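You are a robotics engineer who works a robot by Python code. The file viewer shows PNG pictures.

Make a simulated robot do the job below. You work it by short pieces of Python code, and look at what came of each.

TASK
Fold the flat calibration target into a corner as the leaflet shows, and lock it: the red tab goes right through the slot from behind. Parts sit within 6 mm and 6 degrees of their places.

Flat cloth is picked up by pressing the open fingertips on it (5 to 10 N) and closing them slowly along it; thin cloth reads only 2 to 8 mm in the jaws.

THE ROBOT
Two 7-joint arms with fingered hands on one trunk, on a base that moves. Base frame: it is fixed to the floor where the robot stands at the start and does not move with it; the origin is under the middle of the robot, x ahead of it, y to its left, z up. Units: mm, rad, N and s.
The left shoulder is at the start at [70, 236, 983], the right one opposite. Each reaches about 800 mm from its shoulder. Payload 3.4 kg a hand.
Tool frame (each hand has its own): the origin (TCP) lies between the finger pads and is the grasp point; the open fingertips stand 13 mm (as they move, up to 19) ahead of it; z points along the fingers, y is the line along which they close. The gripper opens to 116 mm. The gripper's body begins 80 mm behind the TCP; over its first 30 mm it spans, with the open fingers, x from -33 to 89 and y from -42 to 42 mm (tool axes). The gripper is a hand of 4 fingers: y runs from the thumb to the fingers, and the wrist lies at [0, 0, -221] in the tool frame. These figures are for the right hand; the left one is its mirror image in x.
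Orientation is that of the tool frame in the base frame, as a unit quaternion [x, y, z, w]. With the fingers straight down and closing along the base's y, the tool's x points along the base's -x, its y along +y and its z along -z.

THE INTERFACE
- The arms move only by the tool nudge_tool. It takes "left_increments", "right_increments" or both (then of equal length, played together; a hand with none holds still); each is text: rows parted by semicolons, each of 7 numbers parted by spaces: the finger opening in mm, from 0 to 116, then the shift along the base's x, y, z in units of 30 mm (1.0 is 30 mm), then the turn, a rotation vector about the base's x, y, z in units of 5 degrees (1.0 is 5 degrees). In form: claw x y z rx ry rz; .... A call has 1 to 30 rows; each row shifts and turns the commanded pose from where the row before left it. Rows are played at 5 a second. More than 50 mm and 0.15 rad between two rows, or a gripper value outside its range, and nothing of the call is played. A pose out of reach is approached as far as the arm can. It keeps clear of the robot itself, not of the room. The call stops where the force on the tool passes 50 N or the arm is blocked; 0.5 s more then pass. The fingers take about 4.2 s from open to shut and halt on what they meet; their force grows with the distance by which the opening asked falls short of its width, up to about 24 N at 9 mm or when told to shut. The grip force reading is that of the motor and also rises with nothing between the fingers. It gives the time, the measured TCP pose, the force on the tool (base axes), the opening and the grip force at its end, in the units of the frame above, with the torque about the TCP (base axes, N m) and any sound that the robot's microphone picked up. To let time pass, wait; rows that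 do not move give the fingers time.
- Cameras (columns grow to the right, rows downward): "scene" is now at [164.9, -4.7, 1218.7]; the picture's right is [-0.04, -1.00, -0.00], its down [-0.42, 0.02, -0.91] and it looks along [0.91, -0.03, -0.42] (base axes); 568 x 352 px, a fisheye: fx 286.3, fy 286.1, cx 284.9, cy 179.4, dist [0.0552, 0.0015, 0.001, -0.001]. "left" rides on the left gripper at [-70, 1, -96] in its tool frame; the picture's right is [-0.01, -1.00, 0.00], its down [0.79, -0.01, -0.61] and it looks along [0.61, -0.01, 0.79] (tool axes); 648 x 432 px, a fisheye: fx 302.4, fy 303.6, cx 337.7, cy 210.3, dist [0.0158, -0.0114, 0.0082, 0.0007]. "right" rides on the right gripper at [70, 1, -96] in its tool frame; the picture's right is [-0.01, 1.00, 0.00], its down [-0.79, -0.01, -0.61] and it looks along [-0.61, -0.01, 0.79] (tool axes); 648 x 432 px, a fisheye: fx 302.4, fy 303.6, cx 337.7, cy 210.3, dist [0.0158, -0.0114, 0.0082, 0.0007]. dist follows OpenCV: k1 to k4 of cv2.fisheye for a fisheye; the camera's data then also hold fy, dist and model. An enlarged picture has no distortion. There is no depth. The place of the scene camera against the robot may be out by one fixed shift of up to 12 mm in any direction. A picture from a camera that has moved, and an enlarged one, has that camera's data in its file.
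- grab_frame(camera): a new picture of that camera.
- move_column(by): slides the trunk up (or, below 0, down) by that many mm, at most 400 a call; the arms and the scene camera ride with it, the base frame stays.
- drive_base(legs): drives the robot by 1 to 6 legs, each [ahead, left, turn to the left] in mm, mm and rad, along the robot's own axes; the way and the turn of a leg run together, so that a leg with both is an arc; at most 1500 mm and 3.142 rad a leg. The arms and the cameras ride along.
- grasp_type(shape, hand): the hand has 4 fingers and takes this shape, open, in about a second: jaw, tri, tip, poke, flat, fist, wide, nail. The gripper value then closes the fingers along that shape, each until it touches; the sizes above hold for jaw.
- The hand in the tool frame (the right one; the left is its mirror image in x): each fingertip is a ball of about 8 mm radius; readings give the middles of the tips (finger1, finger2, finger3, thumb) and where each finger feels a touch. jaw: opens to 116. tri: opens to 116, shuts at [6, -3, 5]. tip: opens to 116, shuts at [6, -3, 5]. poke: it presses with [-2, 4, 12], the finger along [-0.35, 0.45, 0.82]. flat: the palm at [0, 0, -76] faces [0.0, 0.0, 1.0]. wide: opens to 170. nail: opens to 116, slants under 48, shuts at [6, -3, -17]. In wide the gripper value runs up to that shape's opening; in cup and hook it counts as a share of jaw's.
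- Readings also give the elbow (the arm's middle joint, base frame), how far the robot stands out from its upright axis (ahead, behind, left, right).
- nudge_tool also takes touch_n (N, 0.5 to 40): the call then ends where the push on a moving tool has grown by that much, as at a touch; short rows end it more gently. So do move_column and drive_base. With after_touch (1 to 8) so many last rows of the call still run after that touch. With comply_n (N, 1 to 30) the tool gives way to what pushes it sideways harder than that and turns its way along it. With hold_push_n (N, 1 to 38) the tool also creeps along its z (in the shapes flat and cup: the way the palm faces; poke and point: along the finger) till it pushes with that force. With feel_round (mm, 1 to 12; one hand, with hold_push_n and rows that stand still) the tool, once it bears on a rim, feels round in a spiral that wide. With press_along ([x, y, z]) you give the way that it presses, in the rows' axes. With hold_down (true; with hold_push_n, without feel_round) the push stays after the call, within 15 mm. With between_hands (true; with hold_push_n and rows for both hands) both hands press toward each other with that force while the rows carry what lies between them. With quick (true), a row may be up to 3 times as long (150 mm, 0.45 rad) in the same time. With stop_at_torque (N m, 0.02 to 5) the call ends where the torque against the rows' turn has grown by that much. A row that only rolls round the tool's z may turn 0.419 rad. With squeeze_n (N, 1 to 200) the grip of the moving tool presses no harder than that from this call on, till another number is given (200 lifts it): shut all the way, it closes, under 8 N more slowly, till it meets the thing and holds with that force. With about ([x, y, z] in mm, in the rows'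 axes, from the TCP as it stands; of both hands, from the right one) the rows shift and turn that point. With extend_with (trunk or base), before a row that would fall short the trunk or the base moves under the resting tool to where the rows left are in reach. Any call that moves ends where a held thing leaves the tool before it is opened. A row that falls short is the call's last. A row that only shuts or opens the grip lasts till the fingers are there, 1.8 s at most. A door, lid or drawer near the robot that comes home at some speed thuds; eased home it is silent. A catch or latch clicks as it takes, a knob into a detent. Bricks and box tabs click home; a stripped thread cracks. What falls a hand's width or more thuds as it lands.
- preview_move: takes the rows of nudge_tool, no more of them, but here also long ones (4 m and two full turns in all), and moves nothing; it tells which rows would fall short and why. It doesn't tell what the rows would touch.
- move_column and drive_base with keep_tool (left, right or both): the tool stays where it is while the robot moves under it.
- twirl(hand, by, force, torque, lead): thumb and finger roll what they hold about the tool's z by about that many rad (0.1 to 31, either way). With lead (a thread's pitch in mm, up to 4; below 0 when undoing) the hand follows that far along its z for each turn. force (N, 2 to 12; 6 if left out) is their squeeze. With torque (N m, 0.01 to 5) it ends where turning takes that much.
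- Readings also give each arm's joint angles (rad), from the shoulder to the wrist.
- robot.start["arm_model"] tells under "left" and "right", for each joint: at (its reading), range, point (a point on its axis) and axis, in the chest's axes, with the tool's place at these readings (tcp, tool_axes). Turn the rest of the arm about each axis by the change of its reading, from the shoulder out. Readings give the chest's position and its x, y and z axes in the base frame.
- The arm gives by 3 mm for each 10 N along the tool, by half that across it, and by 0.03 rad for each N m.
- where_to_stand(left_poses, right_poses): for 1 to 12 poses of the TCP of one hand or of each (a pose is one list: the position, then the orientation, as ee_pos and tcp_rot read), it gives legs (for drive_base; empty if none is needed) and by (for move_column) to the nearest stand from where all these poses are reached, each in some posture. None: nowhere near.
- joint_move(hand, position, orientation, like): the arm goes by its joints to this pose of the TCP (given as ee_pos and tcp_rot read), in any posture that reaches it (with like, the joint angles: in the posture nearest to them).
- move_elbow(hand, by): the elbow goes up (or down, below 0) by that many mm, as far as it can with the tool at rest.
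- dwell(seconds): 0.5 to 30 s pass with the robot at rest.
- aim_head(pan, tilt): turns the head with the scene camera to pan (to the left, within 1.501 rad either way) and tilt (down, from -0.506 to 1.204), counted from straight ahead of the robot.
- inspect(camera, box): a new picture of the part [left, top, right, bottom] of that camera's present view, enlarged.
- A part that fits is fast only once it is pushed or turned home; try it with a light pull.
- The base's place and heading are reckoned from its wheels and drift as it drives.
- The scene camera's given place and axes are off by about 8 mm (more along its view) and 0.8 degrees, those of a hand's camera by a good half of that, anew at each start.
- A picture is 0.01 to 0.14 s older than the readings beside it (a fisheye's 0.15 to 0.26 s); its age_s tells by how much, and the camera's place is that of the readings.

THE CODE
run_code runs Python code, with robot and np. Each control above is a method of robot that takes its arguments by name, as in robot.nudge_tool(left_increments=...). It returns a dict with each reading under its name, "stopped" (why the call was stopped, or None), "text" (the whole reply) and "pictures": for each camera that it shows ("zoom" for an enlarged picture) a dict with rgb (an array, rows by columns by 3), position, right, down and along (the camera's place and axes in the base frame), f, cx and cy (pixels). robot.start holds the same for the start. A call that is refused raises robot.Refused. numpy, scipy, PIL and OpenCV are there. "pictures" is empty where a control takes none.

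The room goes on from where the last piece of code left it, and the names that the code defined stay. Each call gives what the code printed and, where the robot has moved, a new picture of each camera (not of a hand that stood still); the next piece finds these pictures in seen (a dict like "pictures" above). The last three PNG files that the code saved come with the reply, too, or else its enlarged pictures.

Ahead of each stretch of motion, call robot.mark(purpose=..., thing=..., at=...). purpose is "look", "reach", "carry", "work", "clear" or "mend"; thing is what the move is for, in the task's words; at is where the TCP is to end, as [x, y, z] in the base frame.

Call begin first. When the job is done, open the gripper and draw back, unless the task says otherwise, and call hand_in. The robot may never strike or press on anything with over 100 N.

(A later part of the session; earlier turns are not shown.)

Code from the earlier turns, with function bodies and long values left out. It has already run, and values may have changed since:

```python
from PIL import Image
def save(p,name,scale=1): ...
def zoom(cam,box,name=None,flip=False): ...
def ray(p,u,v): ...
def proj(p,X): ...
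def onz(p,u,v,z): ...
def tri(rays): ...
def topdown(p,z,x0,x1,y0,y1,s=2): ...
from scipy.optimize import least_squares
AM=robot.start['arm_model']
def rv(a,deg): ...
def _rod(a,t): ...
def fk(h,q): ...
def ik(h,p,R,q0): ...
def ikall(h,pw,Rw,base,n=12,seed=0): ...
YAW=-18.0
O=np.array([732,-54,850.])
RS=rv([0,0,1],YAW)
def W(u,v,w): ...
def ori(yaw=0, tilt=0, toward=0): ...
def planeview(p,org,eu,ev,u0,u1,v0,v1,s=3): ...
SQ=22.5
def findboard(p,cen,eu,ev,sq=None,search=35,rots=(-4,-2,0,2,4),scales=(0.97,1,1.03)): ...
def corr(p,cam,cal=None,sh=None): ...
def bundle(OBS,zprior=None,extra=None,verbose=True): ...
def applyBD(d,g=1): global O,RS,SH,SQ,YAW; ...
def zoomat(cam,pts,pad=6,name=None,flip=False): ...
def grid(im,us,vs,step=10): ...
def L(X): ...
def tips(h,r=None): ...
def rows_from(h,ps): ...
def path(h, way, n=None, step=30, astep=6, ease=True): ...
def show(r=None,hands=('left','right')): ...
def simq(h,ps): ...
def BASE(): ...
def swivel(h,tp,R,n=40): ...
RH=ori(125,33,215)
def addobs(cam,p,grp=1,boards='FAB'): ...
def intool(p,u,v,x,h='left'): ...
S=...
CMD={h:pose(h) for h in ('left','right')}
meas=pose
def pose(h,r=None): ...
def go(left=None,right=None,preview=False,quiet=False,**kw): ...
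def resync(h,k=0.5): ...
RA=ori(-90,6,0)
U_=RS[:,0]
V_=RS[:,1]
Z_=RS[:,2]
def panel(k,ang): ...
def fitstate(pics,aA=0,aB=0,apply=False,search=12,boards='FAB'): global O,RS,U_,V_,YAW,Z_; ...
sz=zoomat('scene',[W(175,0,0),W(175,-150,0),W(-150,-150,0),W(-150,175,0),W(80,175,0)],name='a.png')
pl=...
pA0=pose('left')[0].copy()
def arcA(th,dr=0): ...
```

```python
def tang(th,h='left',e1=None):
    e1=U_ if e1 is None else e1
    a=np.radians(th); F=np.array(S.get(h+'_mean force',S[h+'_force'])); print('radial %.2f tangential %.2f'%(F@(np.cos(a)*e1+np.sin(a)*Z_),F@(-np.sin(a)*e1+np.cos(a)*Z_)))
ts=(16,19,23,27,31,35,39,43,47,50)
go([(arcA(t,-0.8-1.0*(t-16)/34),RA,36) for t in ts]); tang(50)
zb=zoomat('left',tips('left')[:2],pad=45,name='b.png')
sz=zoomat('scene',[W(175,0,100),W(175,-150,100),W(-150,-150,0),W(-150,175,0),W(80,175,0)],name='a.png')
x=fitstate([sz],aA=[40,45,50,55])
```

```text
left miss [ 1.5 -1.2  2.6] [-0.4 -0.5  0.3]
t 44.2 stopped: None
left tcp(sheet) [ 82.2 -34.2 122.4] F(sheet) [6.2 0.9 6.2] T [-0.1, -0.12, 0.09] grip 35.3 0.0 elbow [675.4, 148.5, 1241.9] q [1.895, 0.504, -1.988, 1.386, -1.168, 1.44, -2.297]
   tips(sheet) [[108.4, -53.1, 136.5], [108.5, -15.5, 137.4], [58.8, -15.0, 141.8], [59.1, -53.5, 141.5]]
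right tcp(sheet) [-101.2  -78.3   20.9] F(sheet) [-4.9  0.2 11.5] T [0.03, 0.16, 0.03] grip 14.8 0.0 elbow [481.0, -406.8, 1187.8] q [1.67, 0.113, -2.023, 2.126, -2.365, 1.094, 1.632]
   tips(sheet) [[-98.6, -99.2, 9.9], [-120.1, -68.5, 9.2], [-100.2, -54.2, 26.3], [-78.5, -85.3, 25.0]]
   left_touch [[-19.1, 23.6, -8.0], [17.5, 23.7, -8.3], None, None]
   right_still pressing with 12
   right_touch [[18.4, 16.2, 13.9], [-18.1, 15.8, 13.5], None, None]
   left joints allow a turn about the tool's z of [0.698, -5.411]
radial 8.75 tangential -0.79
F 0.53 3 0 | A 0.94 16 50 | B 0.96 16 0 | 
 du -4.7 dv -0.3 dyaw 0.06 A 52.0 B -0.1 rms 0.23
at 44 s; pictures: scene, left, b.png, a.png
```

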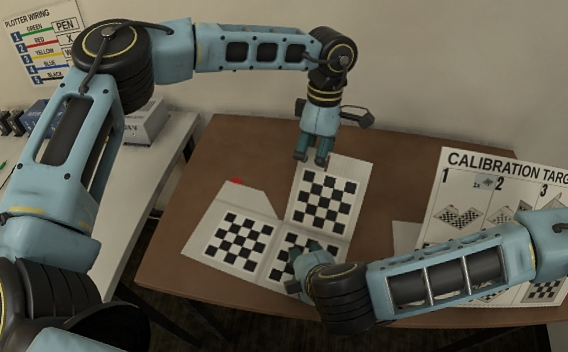

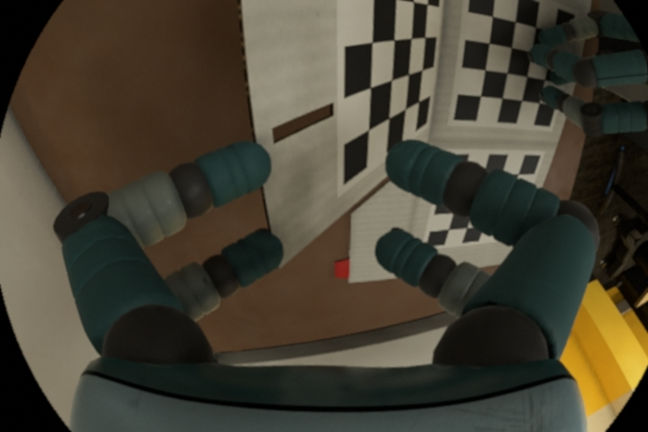

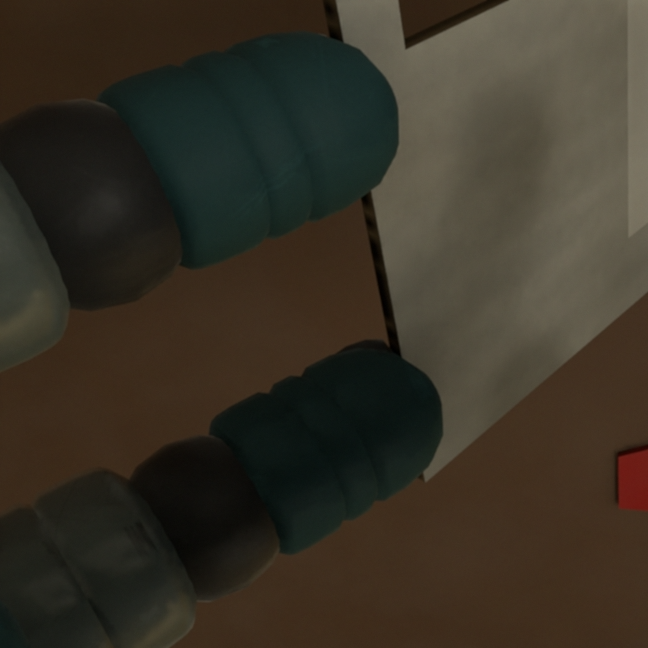

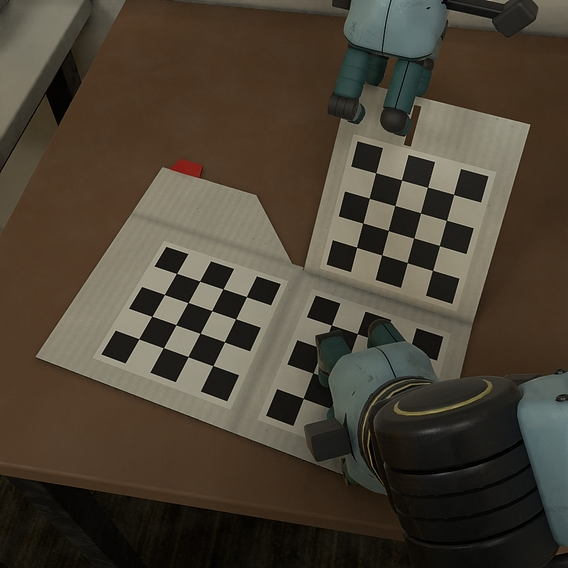

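```python
x=fitstate([sz],aA=52,apply=True)
robot.mark(purpose='work',thing='fold up the slot wall',at=W(-75,-33,155).tolist())
def eA(th): a=np.radians(th); return np.cos(a)*U_+np.sin(a)*Z_
pm=meas('left')[0]; CT=np.array([0,23.6,-8.2]); HA=pm+RA@CT-171*eA(52); print(L(HA))
def poseA(th,dr,tilt):
    R=rv(V_,tilt-6)@RA; return (HA+(171+dr)*eA(th)-R@CT,R,36)
ts=np.r_[54,np.arange(58,107,4),108.5]
go([poseA(t,-2.6+0.6*(t-54)/55,6-10*(t-52)/56.5) for t in ts]); tang(108.5)
zb=zoomat('left',tips('left')[:2],pad=45,name='b.png')
sz=zoomat('scene',[W(0,0,175),W(0,-150,175),W(-150,-150,0),W(-150,175,0),W(80,175,0)],name='a.png')
x=fitstate([sz],aA=[102,105,108,111])
```

```text
F 0.53 3 0 | A 0.94 16 52 | B 0.96 16 0 | 
 du -4.7 dv -0.3 dyaw 0.06 A 52.0 B -0.1 rms 0.23
[  6.  -34.2  -6.6]
left miss [-3.3 -1.6  7.4] [-0.5 -0.9  0.3]
t 47.8 stopped: None
left tcp(sheet) [-73.9 -35.7 151.2] F(sheet) [-5.8  1.4 18.9] T [-0.05, -0.48, 0.01] grip 34.5 0.1 elbow [638.3, 238.6, 1281.7] q [2.182, 0.819, -2.007, 2.265, -1.319, 1.328, -1.738]
   tips(sheet) [[-52.2, -54.9, 170.2], [-52.9, -16.7, 170.8], [-100.4, -16.4, 166.0], [-100.1, -54.9, 165.7]]
right tcp(sheet) [-96.7 -77.9  20.9] F(sheet) [-0.1 -0.  11.2] T [-0.08, 0.07, -0.01] grip 14.8 0.0 elbow [484.9, -405.5, 1186.7] q [1.669, 0.11, -2.026, 2.119, -2.367, 1.094, 1.632]
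   tips(sheet) [[-93.9, -99.8, 8.1], [-116.1, -68.4, 9.5], [-95.6, -53.9, 26.3], [-74.0, -85.1, 25.2]]
   left_touch [[-17.1, 22.2, -8.2], [19.6, 22.8, -7.7], None, None]
   right_still pressing with 12
   right_touch [[18.3, 15.6, 13.7], [-19.8, 15.7, 13.7], None, None]
   left joints allow a turn about the tool's z of [1.222, -4.887]
radial 19.78 tangential -0.45
F 0.46 3 0 | A 0.79 12 108 | B 0.89 14 0 | 
 du 0.5 dv -0.3 dyaw 0.03 A 108.9 B 0.1 rms 0.23
at 48 s; pictures: scene, left, b.png, a.png
```

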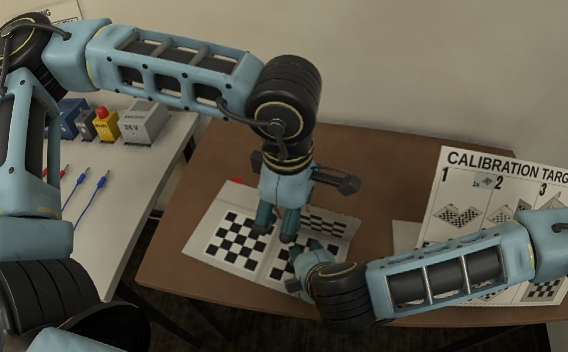

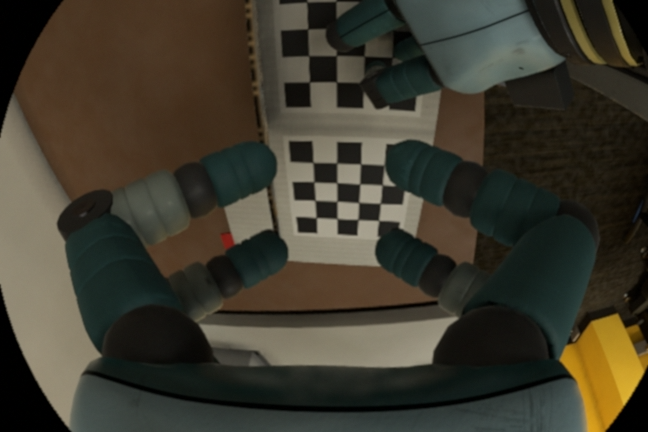

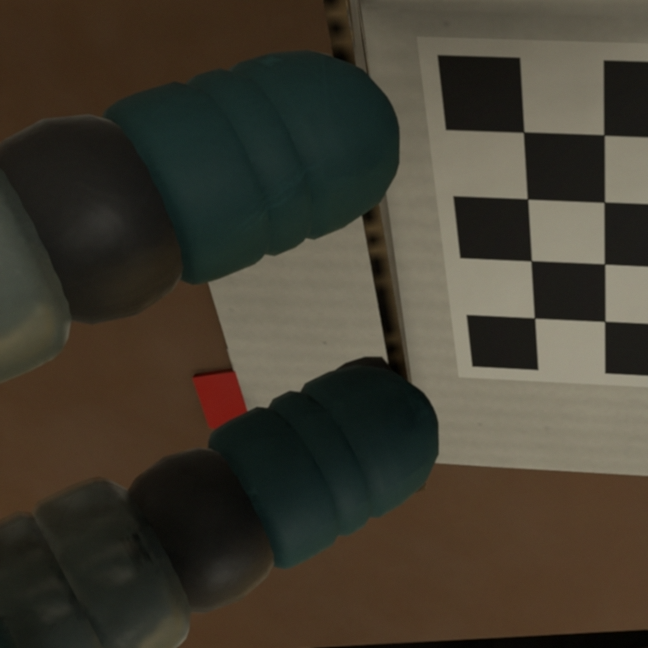

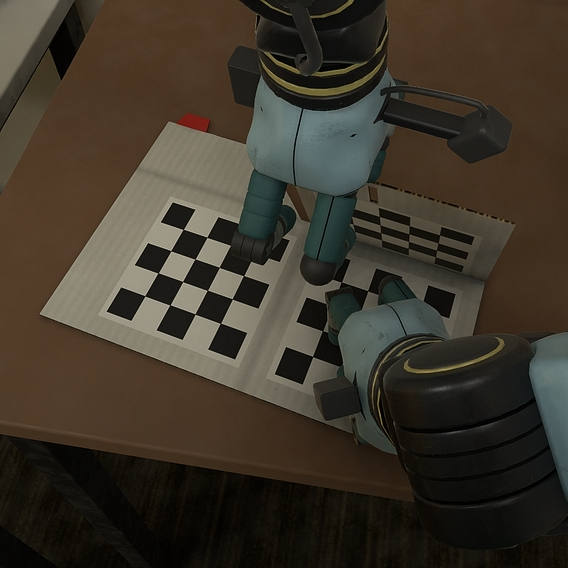

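```python
HA=W(0,-34,0)
robot.mark(purpose='clear',thing='slot wall',at=W(-25,-34,175).tolist())
go([poseA(t,dr,-4) for t,dr in ((108,-6),(107,-3.5),(104,-2.5),(100,-2.5),(96,-2.5),(93,-2.5),(91,-2),(90,0),(89,4),(89,10))])
zb=zoomat('left',tips('left')[:2],pad=85,name='b.png')
sz=zoomat('scene',[W(0,0,175),W(0,-150,175),W(-150,-150,0),W(-150,175,0),W(80,175,0)],name='a.png')
x=fitstate([sz],aA=[70,75,80,85,90,95,100])
```

```text
left miss [ 0.1 -2.9 -0.7] [-0.2  0.1  0.3]
t 51.2 stopped: None
left tcp(sheet) [-19.7 -36.7 170.4] F(sheet) [-0.4 -1.2  0.6] T [0.02, 0.0, 0.02] grip 36.1 0.1 elbow [646.2, 224.6, 1284.7] q [2.161, 0.756, -1.986, 2.039, -1.257, 1.375, -1.904]
   tips(sheet) [[3.6, -56.3, 190.1], [5.5, -17.5, 188.0], [-45.9, -17.5, 185.7], [-45.7, -56.0, 185.4]]
right tcp(sheet) [-96.3 -77.9  22. ] F(sheet) [-1.6 -1.7 12.3] T [-0.03, 0.11, 0.02] grip 14.1 0.2 elbow [482.6, -405.0, 1187.5] q [1.67, 0.112, -2.021, 2.126, -2.363, 1.098, 1.63]
   tips(sheet) [[-93.5, -99.6, 9.6], [-115.5, -68.1, 9.7], [-95.3, -53.9, 27.4], [-73.5, -84.9, 26.2]]
   right_still pressing with 12
   right_touch [[17.7, 16.6, 14.2], [-18.9, 17.2, 13.7], None, None]
   left joints allow a turn about the tool's z of [1.047, -5.061]
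F 0.52 3 0 | A 0.64 12 70 | B 0.96 16 0 | 
 du 0.6 dv 0.9 dyaw 0.59 A 19.2 B 0.7 rms 1.20
at 51 s; pictures: scene, left, b.png, a.png
```

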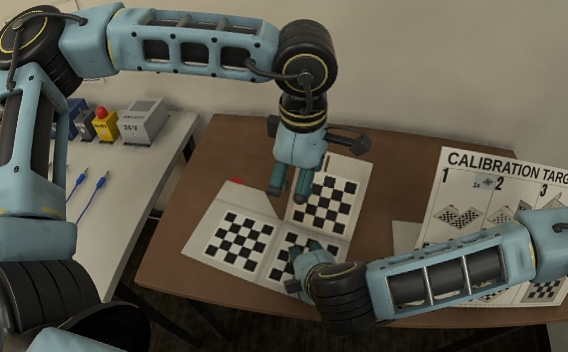

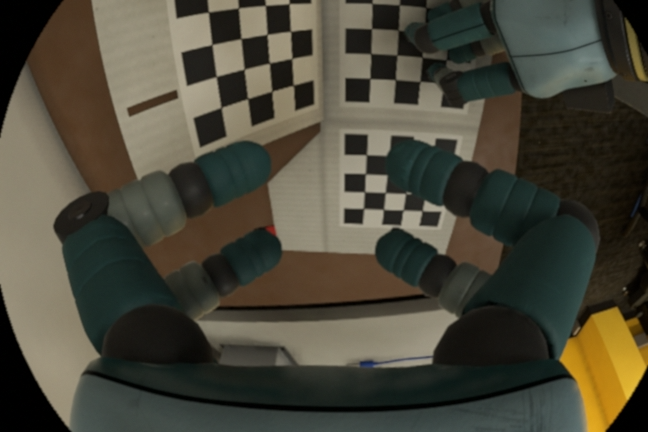

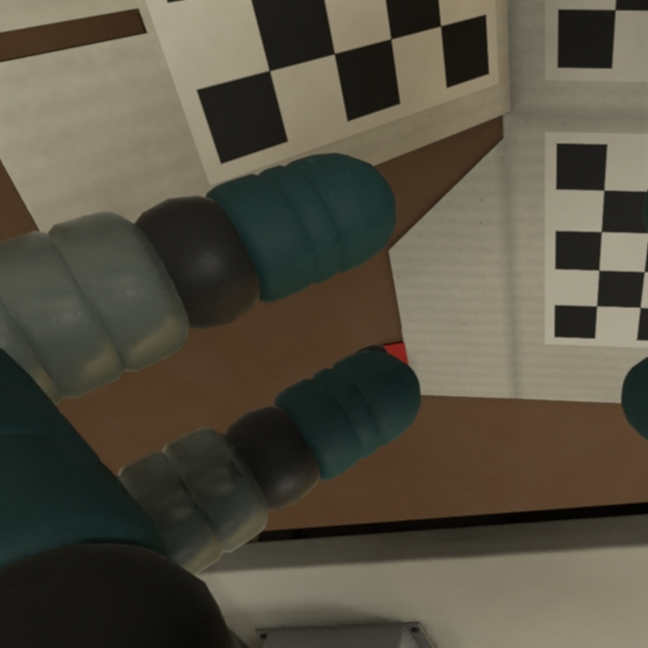

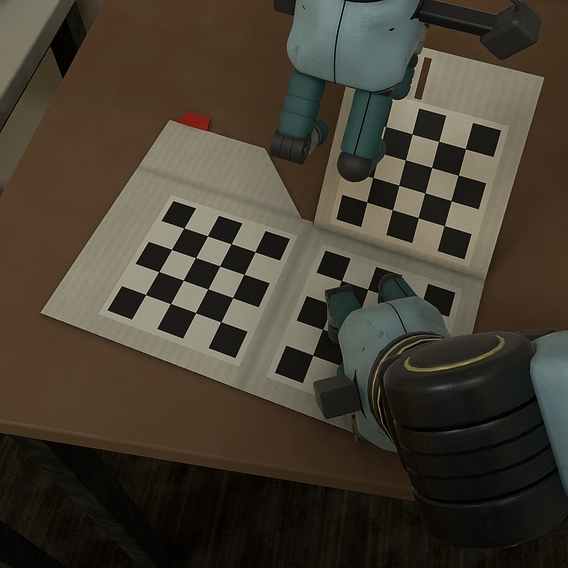

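```python
def lcam(): return corr(robot.grab_frame(camera='left')['pictures']['left'],'left')
def rcam(): return corr(robot.grab_frame(camera='right')['pictures']['right'],'right')
x=fitstate([corr(seen['left'],'left')],aA=[40,44,48,52,56,60])
x=fitstate([sz],aA=[45,50,55])
x=fitstate([lcam()],aA=[40,44,48,52,56,60])
z_=zoomat('scene',[W(20,20,0),W(-20,-30,0),W(20,-30,30)],name='a.png')
z_=zoomat('scene',[W(20,-130,0),W(-20,-160,0),W(20,-160,30)],name='b.png')
```

```text
F 0.57 9 0 | A 0.74 13 52 | B 0.66 8 0 | 
 du -0.3 dv -2.1 dyaw -0.06 A 52.2 B 0.2 rms 0.24
F 0.52 3 0 | A 0.88 14 50 | B 0.96 16 0 | 
 du 0.6 dv 0.1 dyaw 0.02 A 54.4 B -0.0 rms 0.23
F 0.57 9 0 | A 0.74 13 52 | B 0.66 8 0 | 
 du -0.3 dv -2.1 dyaw -0.06 A 52.2 B 0.2 rms 0.24
at 51 s; pictures: a.png, b.png
```

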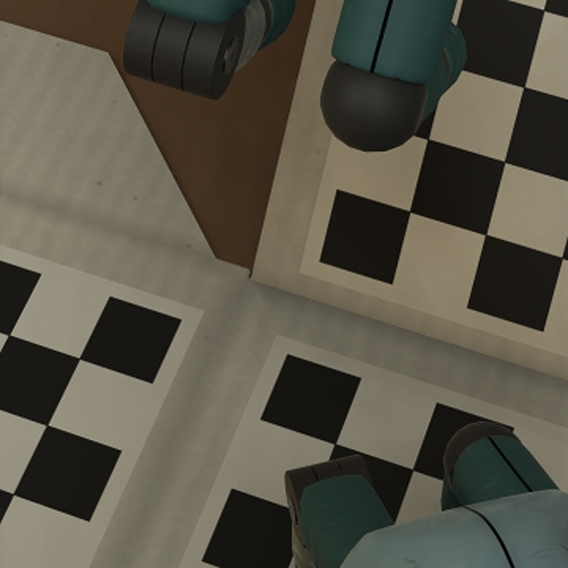

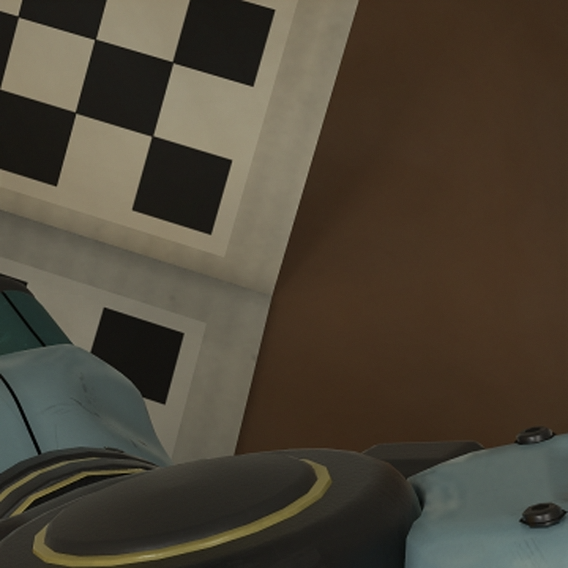

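```python
import os,glob
fs=sorted(glob.glob('**/*.png',recursive=True)); print(fs[:30])
for f in fs[:22]:
    im=Image.open(f); print(f,im.size,im.info)
```

```text
['a.png', 'b.png', 'c.png', 'pics/000_left.png', 'pics/000_right.png', 'pics/000_scene.png', 'pics/001_left.png', 'pics/001_right.png', 'pics/001_scene.png', 'pics/002_zoom.png', 'pics/003_zoom.png', 'pics/004_zoom.png', 'pics/005_zoom.png', 'pics/006_zoom.png', 'pics/007_zoom.png', 'pics/008_zoom.png', 'pics/009_zoom.png', 'pics/010_zoom.png', 'pics/011_zoom.png', 'pics/012_zoom.png', 'pics/013_zoom.png', 'pics/015_scene.png', 'pics/016_zoom.png', 'pics/017_left.png', 'pics/017_right.png', 'pics/017_scene.png', 'pics/018_zoom.png', 'pics/019_zoom.png', 'pics/020_zoom.png', 'pics/021_zoom.png']
a.png (568, 568) {}
b.png (568, 568) {}
c.png (937, 937) {}
pics/000_left.png (648, 432) {}
pics/000_right.png (648, 432) {}
pics/000_scene.png (568, 352) {}
pics/001_left.png (648, 432) {}
pics/001_right.png (648, 432) {}
pics/001_scene.png (568, 352) {}
pics/002_zoom.png (568, 568) {}
pics/003_zoom.png (568, 568) {}
pics/004_zoom.png (648, 648) {}
pics/005_zoom.png (648, 648) {}
pics/006_zoom.png (568, 568) {}
pics/007_zoom.png (568, 568) {}
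pics/008_zoom.png (648, 648) {}
pics/009_zoom.png (568, 568) {}
pics/010_zoom.png (568, 568) {}
pics/011_zoom.png (568, 568) {}
pics/012_zoom.png (568, 568) {}
pics/013_zoom.png (568, 568) {}
pics/015_scene.png (568, 352) {}
at 51 s; pictures: none, as the robot has not moved
```

```python
r0=corr(robot.start['pictures']['right'],'right')
for uv in ((447,92),(479,86),(217,75)):
    X=onz(r0,*uv,0); print(X,L(X))
print('base',L(BASE()[:3]),BASE()[3]-YAW)
print('leaf',L([550,-278,850]),L([688,-290,1115]))
tests=[('left','Bscoop',W(-110,148,-6),ori(0,6,90)),('left','Bup',W(-110,-25,177),ori(0,30,90)),
('right','hold',W(-100,-85,20),ori(125,33,215)),('right','tab0',W(56,0,160),ori(180,0,0)),('right','tab1',W(40,-17,160),ori(137,0,0)),('right','fin',W(3,-59,155),ori(90,0,0))]
def best(h,p,R,base):
    Rb=rv([0,0,1],base[3]); q,e=ik(h,Rb.T@(p-base[:3]),Rb.T@R,np.array([1.7,0.4,-1.7,1.6,-1.4,1.3,1.2 if h=='right' else -0.8]))
    rg=np.array(AM[h]['range']); return np.round(q,2).tolist(),round(e,3),round(np.min(np.minimum(q-rg[:,0],rg[:,1]-q)),2),L(Rb@fk(h,q)[2][3]+base[:3])
for b in ((-430,-60,400,0),(-430,-40,420,10),(-410,-80,400,10),(-450,-40,440,5)):
    base=np.r_[W(*b[:3]),YAW+b[3]]; print(b,base)
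    for h,n,p,R in tests: print('   ',n,*best(h,p,R,base))
```

```text
[608.4 190.    0. ] [-186.4  193.9 -851.2]
[568.9 329.8   0. ] [-267.8  314.1 -851.2]
[ 523.3 -731.9    0. ] [  21.8 -708.3 -851.2]
base [-445.1 -149.3  321.9] -3.844812751337898
leaf [ -95.2 -268.9   -1.2] [  39.6 -237.   263.8]
(-430, -60, 400, 0) [ 297.5   25.3 1251.2  -18.3]
    Bscoop [1.37, 1.13, -2.05, 2.2, -2.02, 1.02, -0.38] 0.0 0.31 [-226.4  412.6  359.4]
    Bup [1.59, 0.94, -1.72, 2.38, -1.57, 0.96, -0.16] 0.0 0.14 [-177.9  381.2  400.2]
    hold [1.31, 0.59, -2.14, 2.29, -2.85, 1.13, 1.52] 0.0 0.01 [-132.6 -426.9  324.9]
    tab0 [1.63, -0.0, -1.73, 1.18, -1.45, 1.45, -0.4] 0.0 0.4 [ -88.9 -266.2  413.8]
    tab1 [1.66, 0.09, -1.75, 1.33, -1.44, 1.43, 0.41] 0.0 0.49 [ -87.8 -291.   420.5]
    fin [1.71, 0.28, -1.79, 1.64, -1.45, 1.38, 1.34] 0.0 0.63 [ -93.  -343.2  431. ]
(-430, -40, 420, 10) [ 303.8   44.3 1271.2   -8.3]
    Bscoop [1.34, 0.77, -2.02, 2.0, -1.97, 1.01, -0.39] 0.0 0.51 [-230.7  410.   360.2]
    Bup [1.53, 0.61, -1.71, 2.17, -1.58, 0.94, -0.21] 0.0 0.34 [-190.1  377.4  406.1]
    hold [1.68, 0.41, -2.57, 2.37, -2.86, 1.09, 2.07] 0.08 0.0 [ -51.6 -309.   424.7]
    tab0 [1.64, 0.35, -1.78, 1.51, -1.49, 1.39, -0.26] 0.0 0.62 [ -48.4 -281.5  434.1]
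    tab1 [1.67, 0.43, -1.81, 1.63, -1.49, 1.37, 0.54] 0.0 0.64 [ -51.1 -302.   439.7]
    fin [1.7, 0.6, -1.85, 1.89, -1.53, 1.34, 1.44] 0.0 0.62 [ -63.  -348.8  444.7]
(-410, -80, 400, 10) [ 310.2    0.1 1251.2   -8.3]
    Bscoop [1.4, 0.96, -2.04, 2.13, -1.96, 1.03, -0.48] 0.0 0.39 [-250.2  401.3  356.6]
    Bup [1.59, 0.79, -1.7, 2.31, -1.51, 0.97, -0.27] 0.0 0.2 [-204.9  373.7  399.9]
    hold [1.69, 0.24, -2.53, 2.4, -2.86, 1.18, 2.23] 0.0 0.0 [ -27.4 -301.4  410.5]
    tab0 [1.66, 0.24, -1.75, 1.47, -1.46, 1.43, -0.19] 0.0 0.58 [ -28.2 -290.3  421.2]
    tab1 [1.69, 0.31, -1.77, 1.6, -1.46, 1.41, 0.62] 0.0 0.6 [ -28.7 -310.4  427.6]
    fin [1.73, 0.48, -1.82, 1.87, -1.48, 1.37, 1.54] 0.0 0.64 [ -35.2 -355.7  435.4]
(-450, -40, 440, 5) [ 284.8   50.6 1291.2  -13.3]
    Bscoop [1.3, 0.83, -2.03, 1.95, -1.99, 0.96, -0.39] 0.0 0.54 [-226.7  402.7  374.4]
    Bup [1.49, 0.7, -1.74, 2.16, -1.63, 0.91, -0.22] 0.0 0.35 [-190.7  375.5  417.8]
    hold [1.35, 0.66, -2.25, 2.22, -2.86, 1.0, 1.58] 0.06 0.0 [-129.2 -399.6  374. ]
    tab0 [1.59, 0.17, -1.79, 1.26, -1.49, 1.37, -0.4] 0.0 0.57 [ -86.8 -263.1  438.9]
    tab1 [1.61, 0.25, -1.81, 1.41, -1.49, 1.35, 0.41] 0.0 0.66 [ -87.4 -286.5  445.2]
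    fin [1.65, 0.44, -1.86, 1.69, -1.53, 1.31, 1.33] 0.0 0.7 [ -95.7 -337.1  453.2]
at 51 s; pictures: none, as the robot has not moved
```

```python
BT=np.array([0,25.2,-17.3])
def backA(th,s,gap=0,tilt=15,v=-24):
    a=np.radians(th); m=np.sin(a)*U_-np.cos(a)*Z_; R=ori(-90,tilt,0)
    return (W(0,v,0)+s*eA(th)+(10.3+gap)*m-R@BT,R,36)
robot.mark(purpose='reach',thing='back of the slot wall',at=backA(52,157)[0].tolist())
pl=[backA(90,194,0,-2,-32),backA(84,197,1,2,-29),backA(76,198,2,6,-27),backA(68,198,3,10,-25),backA(60,197,4,13),backA(54,193,5),backA(52,184,6),backA(52,174,6),backA(52,165,5),backA(52,159,3),backA(53,157,0)]
pl+=[backA(t,157) for t in (55,58,62,67,72,77,82,87,92,97,102,107,111,115,118,120)]
go(pl); tang(120)
x=fitstate([corr(seen['left'],'left')],boards='FB')
pr=path('right',[(W(-100,-83,32),RH,14),(W(-172,-168,40),ori(135,22,225),14)],n=9)
go(None,pr,preview=True); simq('right',pr)
```

```text
left miss [-1.2 -0.9  0.3] [ 0.1 -0.1 -0.1]
t 57.1 stopped: None
left tcp(sheet) [-99.6 -24.9 131.2] F(sheet) [ 0.3 -1.9 -0.5] T [-0.03, 0.01, 0.01] grip 35.7 0.0 elbow [651.1, 235.6, 1257.7] q [2.059, 0.806, -2.018, 2.107, -1.072, 1.424, -1.927]
   tips(sheet) [[-71.2, -44.6, 142.1], [-70.0, -5.8, 139.8], [-119.4, -5.7, 154.3], [-119.3, -44.2, 153.7]]
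right tcp(sheet) [-95.8 -78.8  21.5] F(sheet) [-1.4 -0.2 12.8] T [-0.02, 0.11, -0.03] grip 14.1 0.0 elbow [486.1, -405.2, 1186.9] q [1.672, 0.113, -2.021, 2.126, -2.363, 1.098, 1.63]
   tips(sheet) [[-92.8, -99.8, 9.2], [-115.0, -69.0, 9.2], [-94.7, -54.7, 26.8], [-73.0, -85.8, 25.7]]
   left_touch [[-19.5, 20.6, -11.9], None, None, None]
   right_still pressing with 12
   right_touch [[17.9, 16.5, 14.1], [-18.4, 16.0, 14.3], None, None]
   left joints allow a turn about the tool's z of [1.047, -5.236]
radial -0.59 tangential -0.02
F 0.57 9 0 | B 0.66 8 0 | 
 du -0.2 dv -1.9 dyaw 0.03 A 0.0 B 0.1 rms 0.17
every row is in reach
right fingertips at the last pose, as now bent (base frame): [[507.0, -181.0, 880.0], [490.0, -147.0, 880.0], [515.0, -135.0, 892.0], [532.0, -169.0, 892.0]]
3 [1.74, 0.23, -2.02, 2.28, -2.28, 1.09, 1.56] 0.0 [ 466.8 -433.7 1206.6]
7 [1.82, 0.37, -2.06, 2.46, -2.17, 1.05, 1.44] 0.0 [ 441.7 -465.6 1225.1]
8 [1.84, 0.39, -2.07, 2.49, -2.15, 1.04, 1.41] 0.0 [ 436.9 -470.6 1227.9]
at 57 s; pictures: scene, left
```

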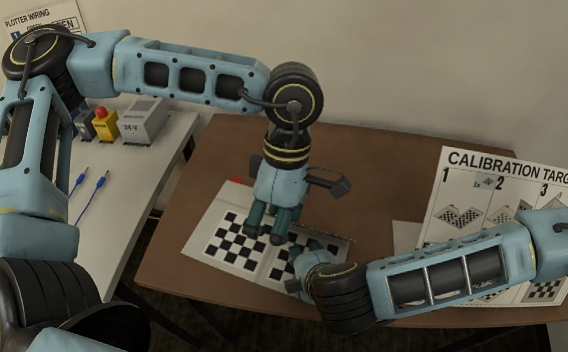

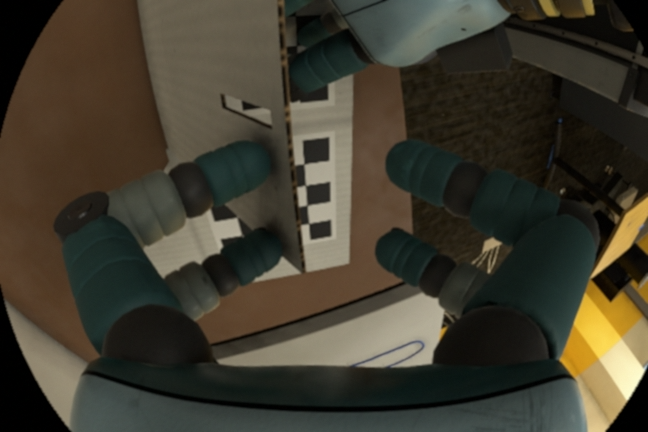

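```python
CMD['right']=meas('right')
robot.mark(purpose='clear',thing='floor panel',at=W(-172,-168,38).tolist())
pr=[(W(-96,-79,25),RH,14),(W(-99,-82,29),RH,14)]
CM=CMD['right']; CMD['right']=pr[-1][:2]; pr+=path('right',[(W(-172,-168,38),ori(135,22,225),14)],n=8); CMD['right']=CM
go(None,pr)
x=fitstate([lcam()],boards='FB')
sz=zoomat('scene',[W(0,0,175),W(0,-150,175),W(-150,-150,0),W(-150,175,0),W(80,175,0)],name='a.png')
x=fitstate([sz],boards='FB',search=25)
if abs(x[0])<5 and abs(x[2])<3 and not S['stopped']:
    robot.mark(purpose='work',thing='crease the slot wall',at=backA(146,157)[0].tolist())
    go([backA(t,157-2*min(1,(t-120)/10)) for t in (121,123,126,130,134,138,141,144,146,146,146,146,146)]); tang(146)
    sz=zoomat('scene',[W(0,0,175),W(0,-150,175),W(-150,-150,0),W(-150,175,0),W(80,175,0),W(-150,-150,100)],name='b.png')
    x=fitstate([sz],boards='B',search=25)
```

```text
right miss [ 1.8  0.1 -4.3] [ 0.2 -0.3  0.2]
t 59.6 stopped: None
left tcp(sheet) [-98.6 -26.5 130.5] F(sheet) [ 0.  -0.1  0.5] T [0.02, 0.03, 0.01] grip 35.9 0.2 elbow [653.6, 231.4, 1256.4] q [2.059, 0.805, -2.016, 2.107, -1.072, 1.422, -1.925]
   tips(sheet) [[-70.2, -46.2, 141.4], [-69.0, -7.4, 139.1], [-118.4, -7.4, 153.6], [-118.3, -45.9, 153.0]]
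right tcp(sheet) [-170.2 -167.9   33.7] F(sheet) [-0.2  0.3 -0.1] T [0.01, -0.02, 0.02] grip 14.7 0.2 elbow [439.6, -469.1, 1222.6] q [1.817, 0.384, -2.084, 2.484, -2.196, 1.04, 1.431]
   tips(sheet) [[-164.9, -190.8, 23.7], [-192.4, -163.7, 22.7], [-172.9, -143.5, 36.3], [-146.2, -170.4, 35.1]]
   right joints allow a turn about the tool's z of [2.618, -3.316]
F 0.08 0 0 | B 0.12 0 0 | Traceback (most recent call last):
  File "code39", line 7, in <module>
    x=fitstate([lcam()],boards='FB')
  File "code29", line 30, in fitstate
    s=least_squares(res,x0,loss='soft_l1'); x=s.x
  File "code29", line 28, in res
    return np.r_[np.concatenate(r),0.01*(x-x0)]
                 ~~~~~~~~~~~~~~^^^
ValueError: need at least one array to concatenate
at 60 s; pictures: scene, right
```

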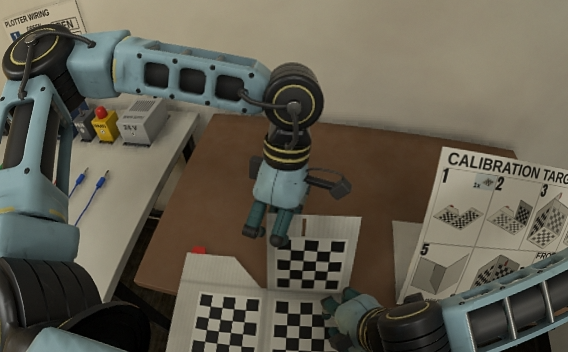

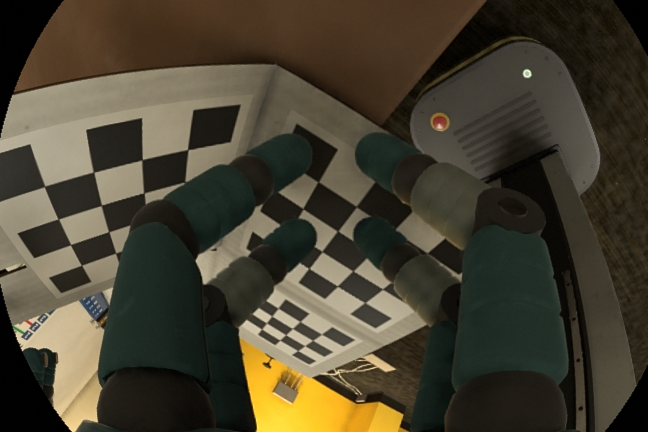

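```python
sp=corr(robot.grab_frame(camera='scene')['pictures']['scene'],'scene')
O0,RS0,YAW0=O.copy(),RS.copy(),YAW
sz=corr(zoom('scene',[150,200,400,352],'a.png'),'scene')
o=onz(sp,268,289,O[2]); b=onz(sp,181,281,O[2]); print(o,b,L(o))
O=o; YAW=np.degrees(np.arctan2(*(b-o)[1::-1]))-90; RS=rv([0,0,1],YAW); U_,V_,Z_=RS.T; print(YAW)
x=fitstate([sz],aA=[50,55,60,65,70,75],apply=True,search=15)
x=fitstate([sz],aA=x[3],apply=True); print(O,YAW)
x=fitstate([rcam()],aA=x[3])
lp=lcam(); save(lp,'b.png')
print('table edge',onz(sp,135,284,849),onz(sp,178,296,849),onz(sp,450,322,849))
show()
```

```text
[575.2 -30.6 851.2] [577.1 140.8 851.2] [-148.8  -26.1    0. ]
-0.6528768413404009
F 0.84 15 0 | A 0.89 16 65 | B 0.94 16 0 | 
 du -4.4 dv 1.0 dyaw -0.59 A 65.0 B -1.2 rms 0.32
F 0.86 15 0 | A 0.94 16 64.98393638497407 | B 0.95 16 0 | 
 du -0.0 dv -0.0 dyaw 0.00 A 65.0 B -1.2 rms 0.32
[570.8 -29.6 851.2] -1.2429849642925994
F 0.49 7 0 | A 0.64 10 64.98202696489065 | B 0.52 11 0 | 
 du -3.9 dv -3.5 dyaw 0.08 A 65.2 B -2.3 rms 1.28
table edge [558.7 239.2 849. ] [546.6 141.  849. ] [ 501.1 -381.5  849. ]
t 59.6 stopped: None
left tcp(sheet) [ 52.3 -16.1 130.5] F(sheet) [ 0.  -0.1  0.5] T [0.02, 0.03, 0.01] grip 35.9 0.2 elbow [653.6, 231.4, 1256.4] q [2.059, 0.805, -2.016, 2.107, -1.072, 1.422, -1.925]
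   tips(sheet) [[73.7, -43.2, 141.4], [86.2, -6.5, 139.1], [39.0, 8.1, 153.6], [27.8, -28.8, 153.0]]
right tcp(sheet) [ -57.6 -130.3   33.7] F(sheet) [-0.1  0.4 -0.1] T [0.01, -0.02, 0.02] grip 14.7 0.2 elbow [439.6, -469.1, 1222.6] q [1.817, 0.384, -2.084, 2.484, -2.196, 1.04, 1.431]
   tips(sheet) [[-59.2, -153.7, 23.7], [-77.5, -119.8, 22.7], [-53.0, -106.2, 36.3], [-35.3, -139.7, 35.1]]
   right joints allow a turn about the tool's z of [2.618, -3.316]
at 60 s; pictures: a.png, b.png
```

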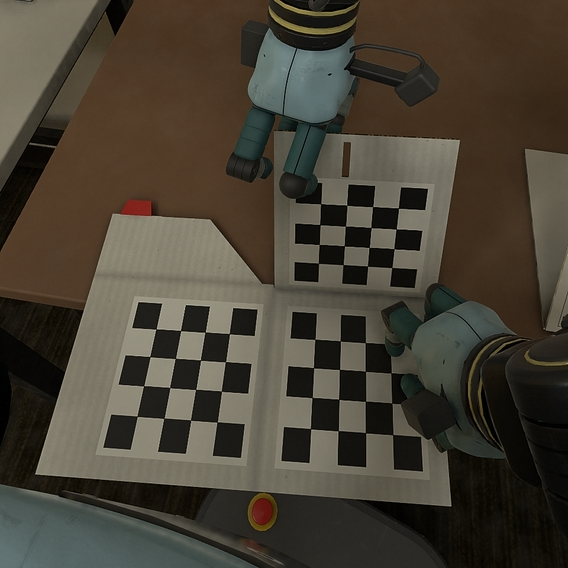

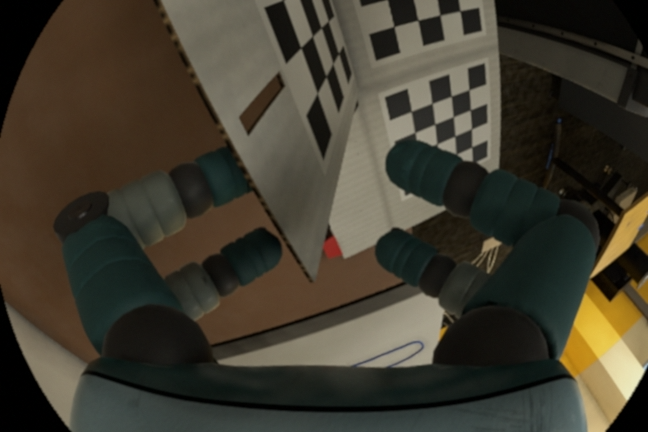

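```python
robot.mark(purpose='mend',thing='calibration target, slid over the table edge',at=W(13,105,18).tolist())
p,R=pose('left'); m=np.sin(np.radians(65))*U_-np.cos(np.radians(65))*Z_
pl=[(p+a*eA(65)+b*m,R,36) for a,b in ((0,2),(1,5),(5,8),(13,9),(24,9),(36,8),(48,6))]
CM=CMD['left']; CMD['left']=pl[-1][:2]; pl+=path('left',[(W(70,50,178),ori(-70,15,0),36),(W(55,100,150),ori(-35,15,0),36)],n=11); CMD['left']=CM
go(pl)
S=robot.grasp_type(shape='jaw',hand='left')
sz=corr(zoom('scene',[150,200,400,352],'a.png'),'scene')
x=fitstate([sz],aA=[60,65],apply=True); print(O,YAW)
RP=ori(0,15,0)
pl=path('left',[(W(35,105,90),ori(-5,15,0),34),(W(14,105,30),RP,34)],n=15)
go(pl,preview=True)
```

```text
left miss [ 0.  -1.9 -1.8] [-0.1  0.2  0.2]
t 63.7 stopped: None
left tcp(sheet) [ 55.   98.1 148.2] F(sheet) [0.7 0.3 0.5] T [-0.03, 0.02, -0.01] grip 35.9 0.1 elbow [575.3, 356.3, 1216.4] q [2.279, 1.342, -2.159, 2.309, -1.138, 1.623, -0.892]
   tips(sheet) [[88.8, 107.2, 157.6], [58.5, 130.8, 163.6], [30.4, 88.5, 172.6], [61.0, 66.8, 164.0]]
right tcp(sheet) [ -57.1 -129.    32.9] F(sheet) [ 0.8 -0.5  0.1] T [-0.01, -0.01, 0.04] grip 14.7 0.1 elbow [439.6, -469.1, 1222.6] q [1.819, 0.384, -2.084, 2.482, -2.19, 1.04, 1.428]
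   tips(sheet) [[-58.8, -152.4, 23.0], [-77.1, -118.4, 21.9], [-52.5, -104.9, 35.4], [-34.9, -138.4, 34.3]]
   left joints allow a turn about the tool's z of [2.094, -3.84]
F 0.87 15 0 | A 0.95 16 60 | B 0.96 16 0 | 
 du 0.2 dv 0.1 dyaw 0.01 A 60.6 B 0.0 rms 0.22
[571.  -29.5 851.2] -1.2316843128863455
every row is in reach
left fingertips at the last pose, as now bent (base frame): [[604.0, 138.0, 871.0], [568.0, 139.0, 882.0], [565.0, 9.0, 882.0], [602.0, 10.0, 871.0]]
at 65 s; pictures: scene, left, a.png
```

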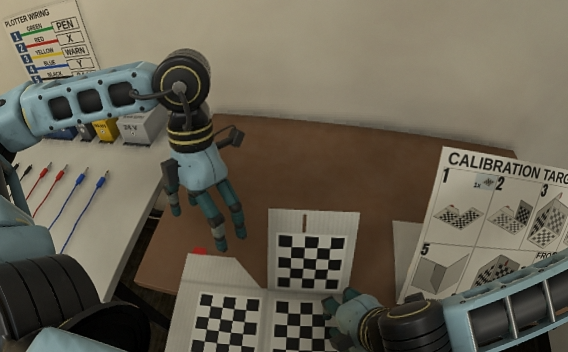

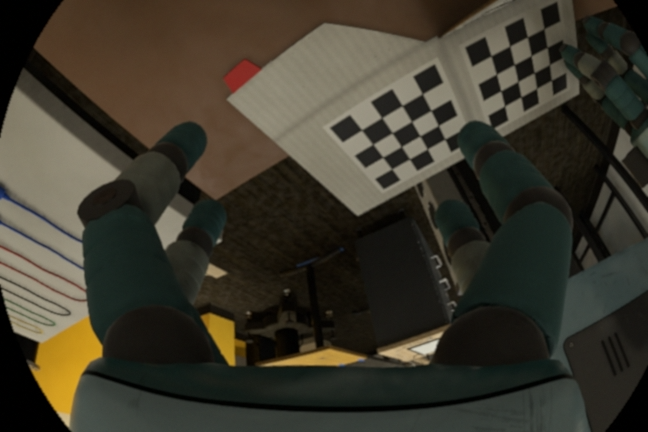

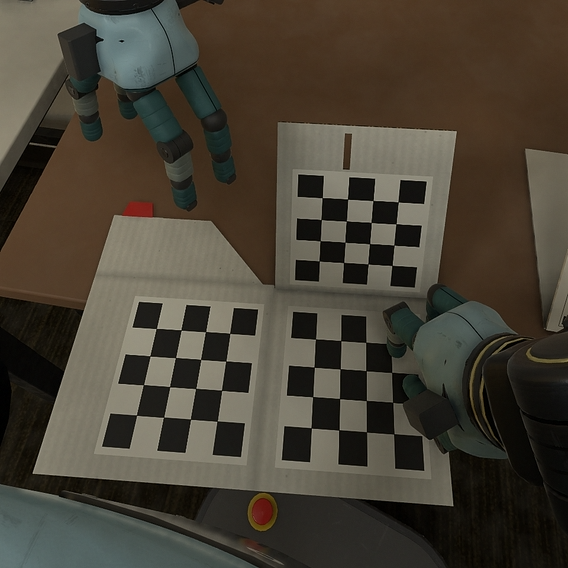

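```python
pl=path('left',[(W(35,112,90),ori(-5,15,0),44),(W(14,112,28),RP,44)],n=14)
go(pl)
p,R=pose('left')
go([(p+[0,0,-2*i],R,44) for i in range(1,10)],touch_n=3)
```

```text
left miss [-0.6 -1.1 -0.6] [-0.3  0.1  0.1]
t 68.3 stopped: None
left tcp(sheet) [ 13.4 110.9  27.4] F(sheet) [-0.3 -0.9  0.6] T [0.02, -0.01, -0.03] grip 43.3 0.1 elbow [564.0, 365.3, 1172.6] q [1.908, 1.44, -2.243, 2.44, -1.543, 1.375, -0.248]
   tips(sheet) [[30.7, 140.4, 17.6], [-6.3, 141.7, 27.5], [-6.2, 80.9, 27.2], [30.1, 81.2, 17.9]]
right tcp(sheet) [ -57.2 -129.1   32.8] F(sheet) [ 0.  -0.5 -0.4] T [0.01, 0.0, -0.01] grip 14.7 0.2 elbow [437.0, -469.7, 1220.9] q [1.82, 0.384, -2.082, 2.482, -2.187, 1.04, 1.426]
   tips(sheet) [[-58.9, -152.6, 22.9], [-77.2, -118.6, 21.8], [-52.6, -105.0, 35.3], [-35.0, -138.6, 34.2]]
   left joints allow a turn about the tool's z of [2.618, -3.142]
left miss [-0.1 -1.9 10.4] [-0.3  0.1  0.1]
t 70.0 stopped: stopped in row 6 (left hand): the force on the tool changed by as much as was asked; the commanded pose now lies on the row's line, as far along as the tool got
left tcp(sheet) [ 13.9 110.1  20.4] F(sheet) [-0.3  0.4  0.6] T [0.02, -0.01, -0.01] grip 43.5 0.0 elbow [566.4, 361.8, 1168.9] q [1.859, 1.438, -2.208, 2.433, -1.555, 1.368, -0.25]
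   tips(sheet) [[29.9, 139.1, 11.7], [-5.9, 140.9, 20.5], [-5.8, 80.1, 20.2], [30.5, 80.4, 10.9]]
right tcp(sheet) [ -57.1 -129.1   32.8] F(sheet) [-0.2  0.7 -0.4] T [-0.02, -0.02, 0.02] grip 14.7 0.1 elbow [438.2, -465.2, 1222.4] q [1.827, 0.387, -2.075, 2.485, -2.175, 1.04, 1.422]
   tips(sheet) [[-58.8, -152.6, 22.9], [-77.1, -118.6, 21.8], [-52.5, -105.0, 35.3], [-34.9, -138.6, 34.2]]
   left joints allow a turn about the tool's z of [2.618, -3.142]
   stopped in row 6 (left hand) the force on the tool changed by as much as was asked; the commanded pose now lies on the row's line, as far along as the tool got
at 70 s; pictures: scene, left
```

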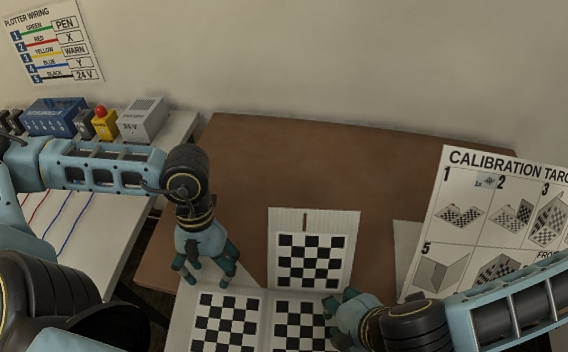

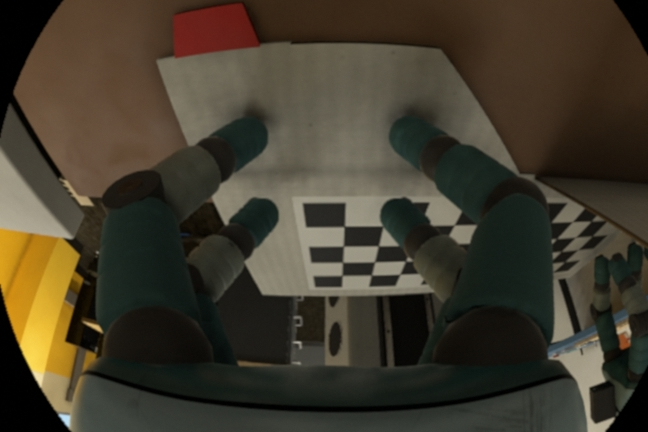

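```python
p,R=pose('left'); pl_=L(p); On=np.array([735,-25,O[2]]); Rn=rv([0,0,1],-12)
tgt=On+Rn@pl_; Rt=Rn@RS.T@R
robot.mark(purpose='mend',thing='calibration target, back onto the table',at=tgt.tolist())
pl=[(p,R,44)]*4+path('left',[(tgt,Rt,44)],n=20)
go(pl,hold_push_n=7,press_along=[0,0,-1],hold_down=True)
O=On; YAW=-12; RS=Rn; U_,V_,Z_=RS.T
def sview(name='a.png'): return zoomat('scene',[W(90,0,175),W(90,-150,175),W(-150,-150,0),W(-150,175,0),W(80,175,0)],name=name)
sz=sview(); x=fitstate([sz],aA=[55,60,65],apply=True,search=20); print(O,YAW)
```

```text
left miss [-2.1 -0.2 -1.9] [ 0.1  0.2 -0. ]
t 75.4 stopped: None
left tcp(sheet) [195.9 113.3  18.5] F(sheet) [-2.9 -0.7  8.5] T [-0.1, -0.06, -0.03] grip 43.8 0.1 elbow [640.2, 287.5, 1182.2] q [1.749, 1.052, -2.056, 1.663, -1.328, 1.431, -0.86]
   tips(sheet) [[218.3, 139.8, 9.0], [182.4, 147.3, 18.8], [171.0, 87.6, 18.2], [206.6, 81.0, 8.8]]
right tcp(sheet) [ -58.2 -129.4   33. ] F(sheet) [-0.5 -0.8 -0.3] T [-0.01, 0.01, 0.03] grip 14.7 0.1 elbow [438.2, -465.2, 1222.4] q [1.827, 0.386, -2.075, 2.485, -2.175, 1.04, 1.422]
   tips(sheet) [[-59.9, -152.9, 23.0], [-78.2, -118.9, 22.0], [-53.6, -105.3, 35.6], [-36.0, -138.9, 34.4]]
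   left_still pressing with 7
   left_touch [[-23.1, 33.4, 14.1], None, None, [-23.7, -33.9, 13.3]]
   left joints allow a turn about the tool's z of [2.094, -3.84]
F 0.9 16 0 | A 0.91 16 55 | B 0.91 16 0 | 
 du -4.1 dv -3.0 dyaw 1.01 A 60.0 B -0.1 rms 0.24
[730.4 -27.1 851.2] -10.994911616276866
at 75 s; pictures: scene, left, a.png
```

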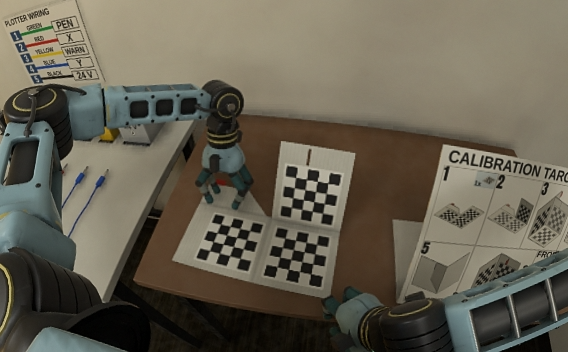

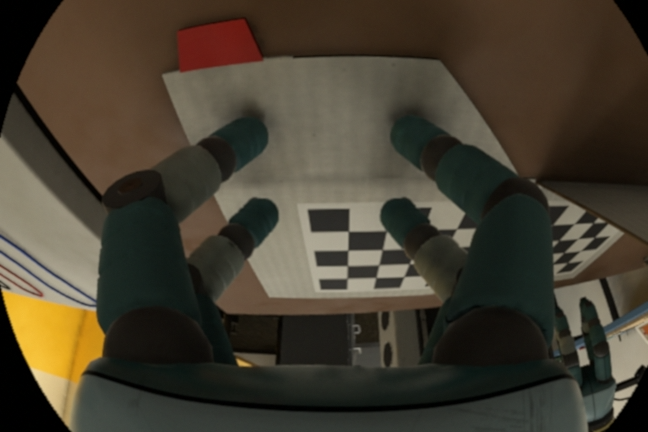

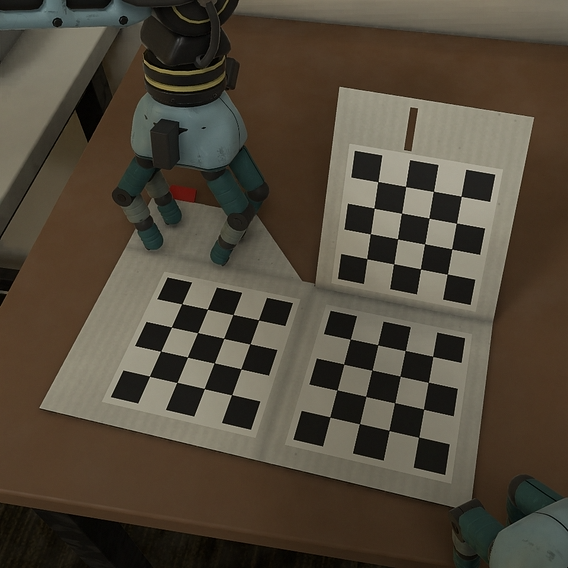

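```python
robot.mark(purpose='reach',thing='back of the slot wall',at=W(65,-100,130).tolist())
S=robot.move_column(by=75,keep_tool='left'); show()
bx,by,bh=S['robot x, y, heading']; tg=W(-440,-80,0); th=np.radians(YAW+5)-bh
dl=np.array([[np.cos(bh),np.sin(bh)],[-np.sin(bh),np.cos(bh)]])@(tg[:2]-[bx,by])
V=np.array([[np.sin(th),-(1-np.cos(th))],[1-np.cos(th),np.sin(th)]])/th
leg=np.linalg.solve(V,dl);print(leg,th)
if not S['stopped']:
    S=robot.drive_base(legs=[[float(leg[0]),float(leg[1]),float(th)]],keep_tool='left'); show(); print(S['robot x, y, heading'])
    S=robot.aim_head(pan=0.0,tilt=1.0)
CMD={h:meas(h) for h in ('left','right')}
sz=sview(); x=fitstate([sz],aA=[55,60,65],search=20)
```

```text
t 77.4 stopped: None
left tcp(sheet) [ 19.9 113.4  20.5] F(sheet) [-0.1 -0.7  7. ] T [0.13, -0.15, 0.02] grip 43.8 0.0 elbow [648.5, 269.9, 1229.4] q [1.595, 0.976, -2.094, 1.56, -1.367, 1.265, -0.892]
   tips(sheet) [[37.5, 143.3, 11.2], [0.7, 144.6, 20.7], [-0.4, 83.9, 20.1], [35.9, 83.4, 10.9]]
right tcp(sheet) [-191.3 -169.6  108.5] F(sheet) [ 0.6 -0.3 -0.4] T [0.02, -0.01, 0.02] grip 14.7 0.0 elbow [438.5, -472.5, 1298.7] q [1.836, 0.389, -2.07, 2.487, -2.164, 1.04, 1.419]
   tips(sheet) [[-189.1, -193.0, 98.5], [-212.8, -162.6, 97.5], [-190.9, -145.1, 111.1], [-167.9, -175.2, 109.9]]
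   left_still pressing with 7
   left_touch [[-23.0, 33.8, 14.2], None, None, [-22.8, -33.6, 14.1]]
[20.5 42.1] 0.2813690539299138
t 81.1 stopped: None
left tcp(sheet) [ 20.4 114.5  21. ] F(sheet) [0.5 2.8 6.5] T [0.11, -0.15, 0.07] grip 45.2 0.2 elbow [642.8, 278.1, 1215.8] q [1.511, 0.443, -1.998, 1.299, -1.318, 1.318, -0.885]
   tips(sheet) [[38.3, 145.2, 12.0], [1.1, 145.7, 21.3], [0.2, 84.9, 20.5], [37.9, 83.5, 12.0]]
right tcp(sheet) [-164.4  -52.   108.9] F(sheet) [ 0.8 -0.  -0.7] T [0.0, -0.01, 0.0] grip 14.7 0.1 elbow [576.6, -365.1, 1298.0] q [1.831, 0.386, -2.073, 2.487, -2.173, 1.042, 1.424]
   tips(sheet) [[-155.7, -73.8, 98.9], [-187.0, -51.3, 98.0], [-170.8, -28.3, 111.5], [-140.3, -50.8, 110.2]]
   left_still pressing with 7
   left_touch [[-23.6, 33.8, 13.7], None, None, [-24.3, -33.9, 12.6]]
[282.3, -17.1, -0.104]
F 0.43 4 0 | A 0.95 16 55 | B 0.96 16 0 | 
 du 1.5 dv 2.3 dyaw -0.15 A 59.6 B 0.0 rms 0.30
at 82 s; pictures: scene, right, a.png
```

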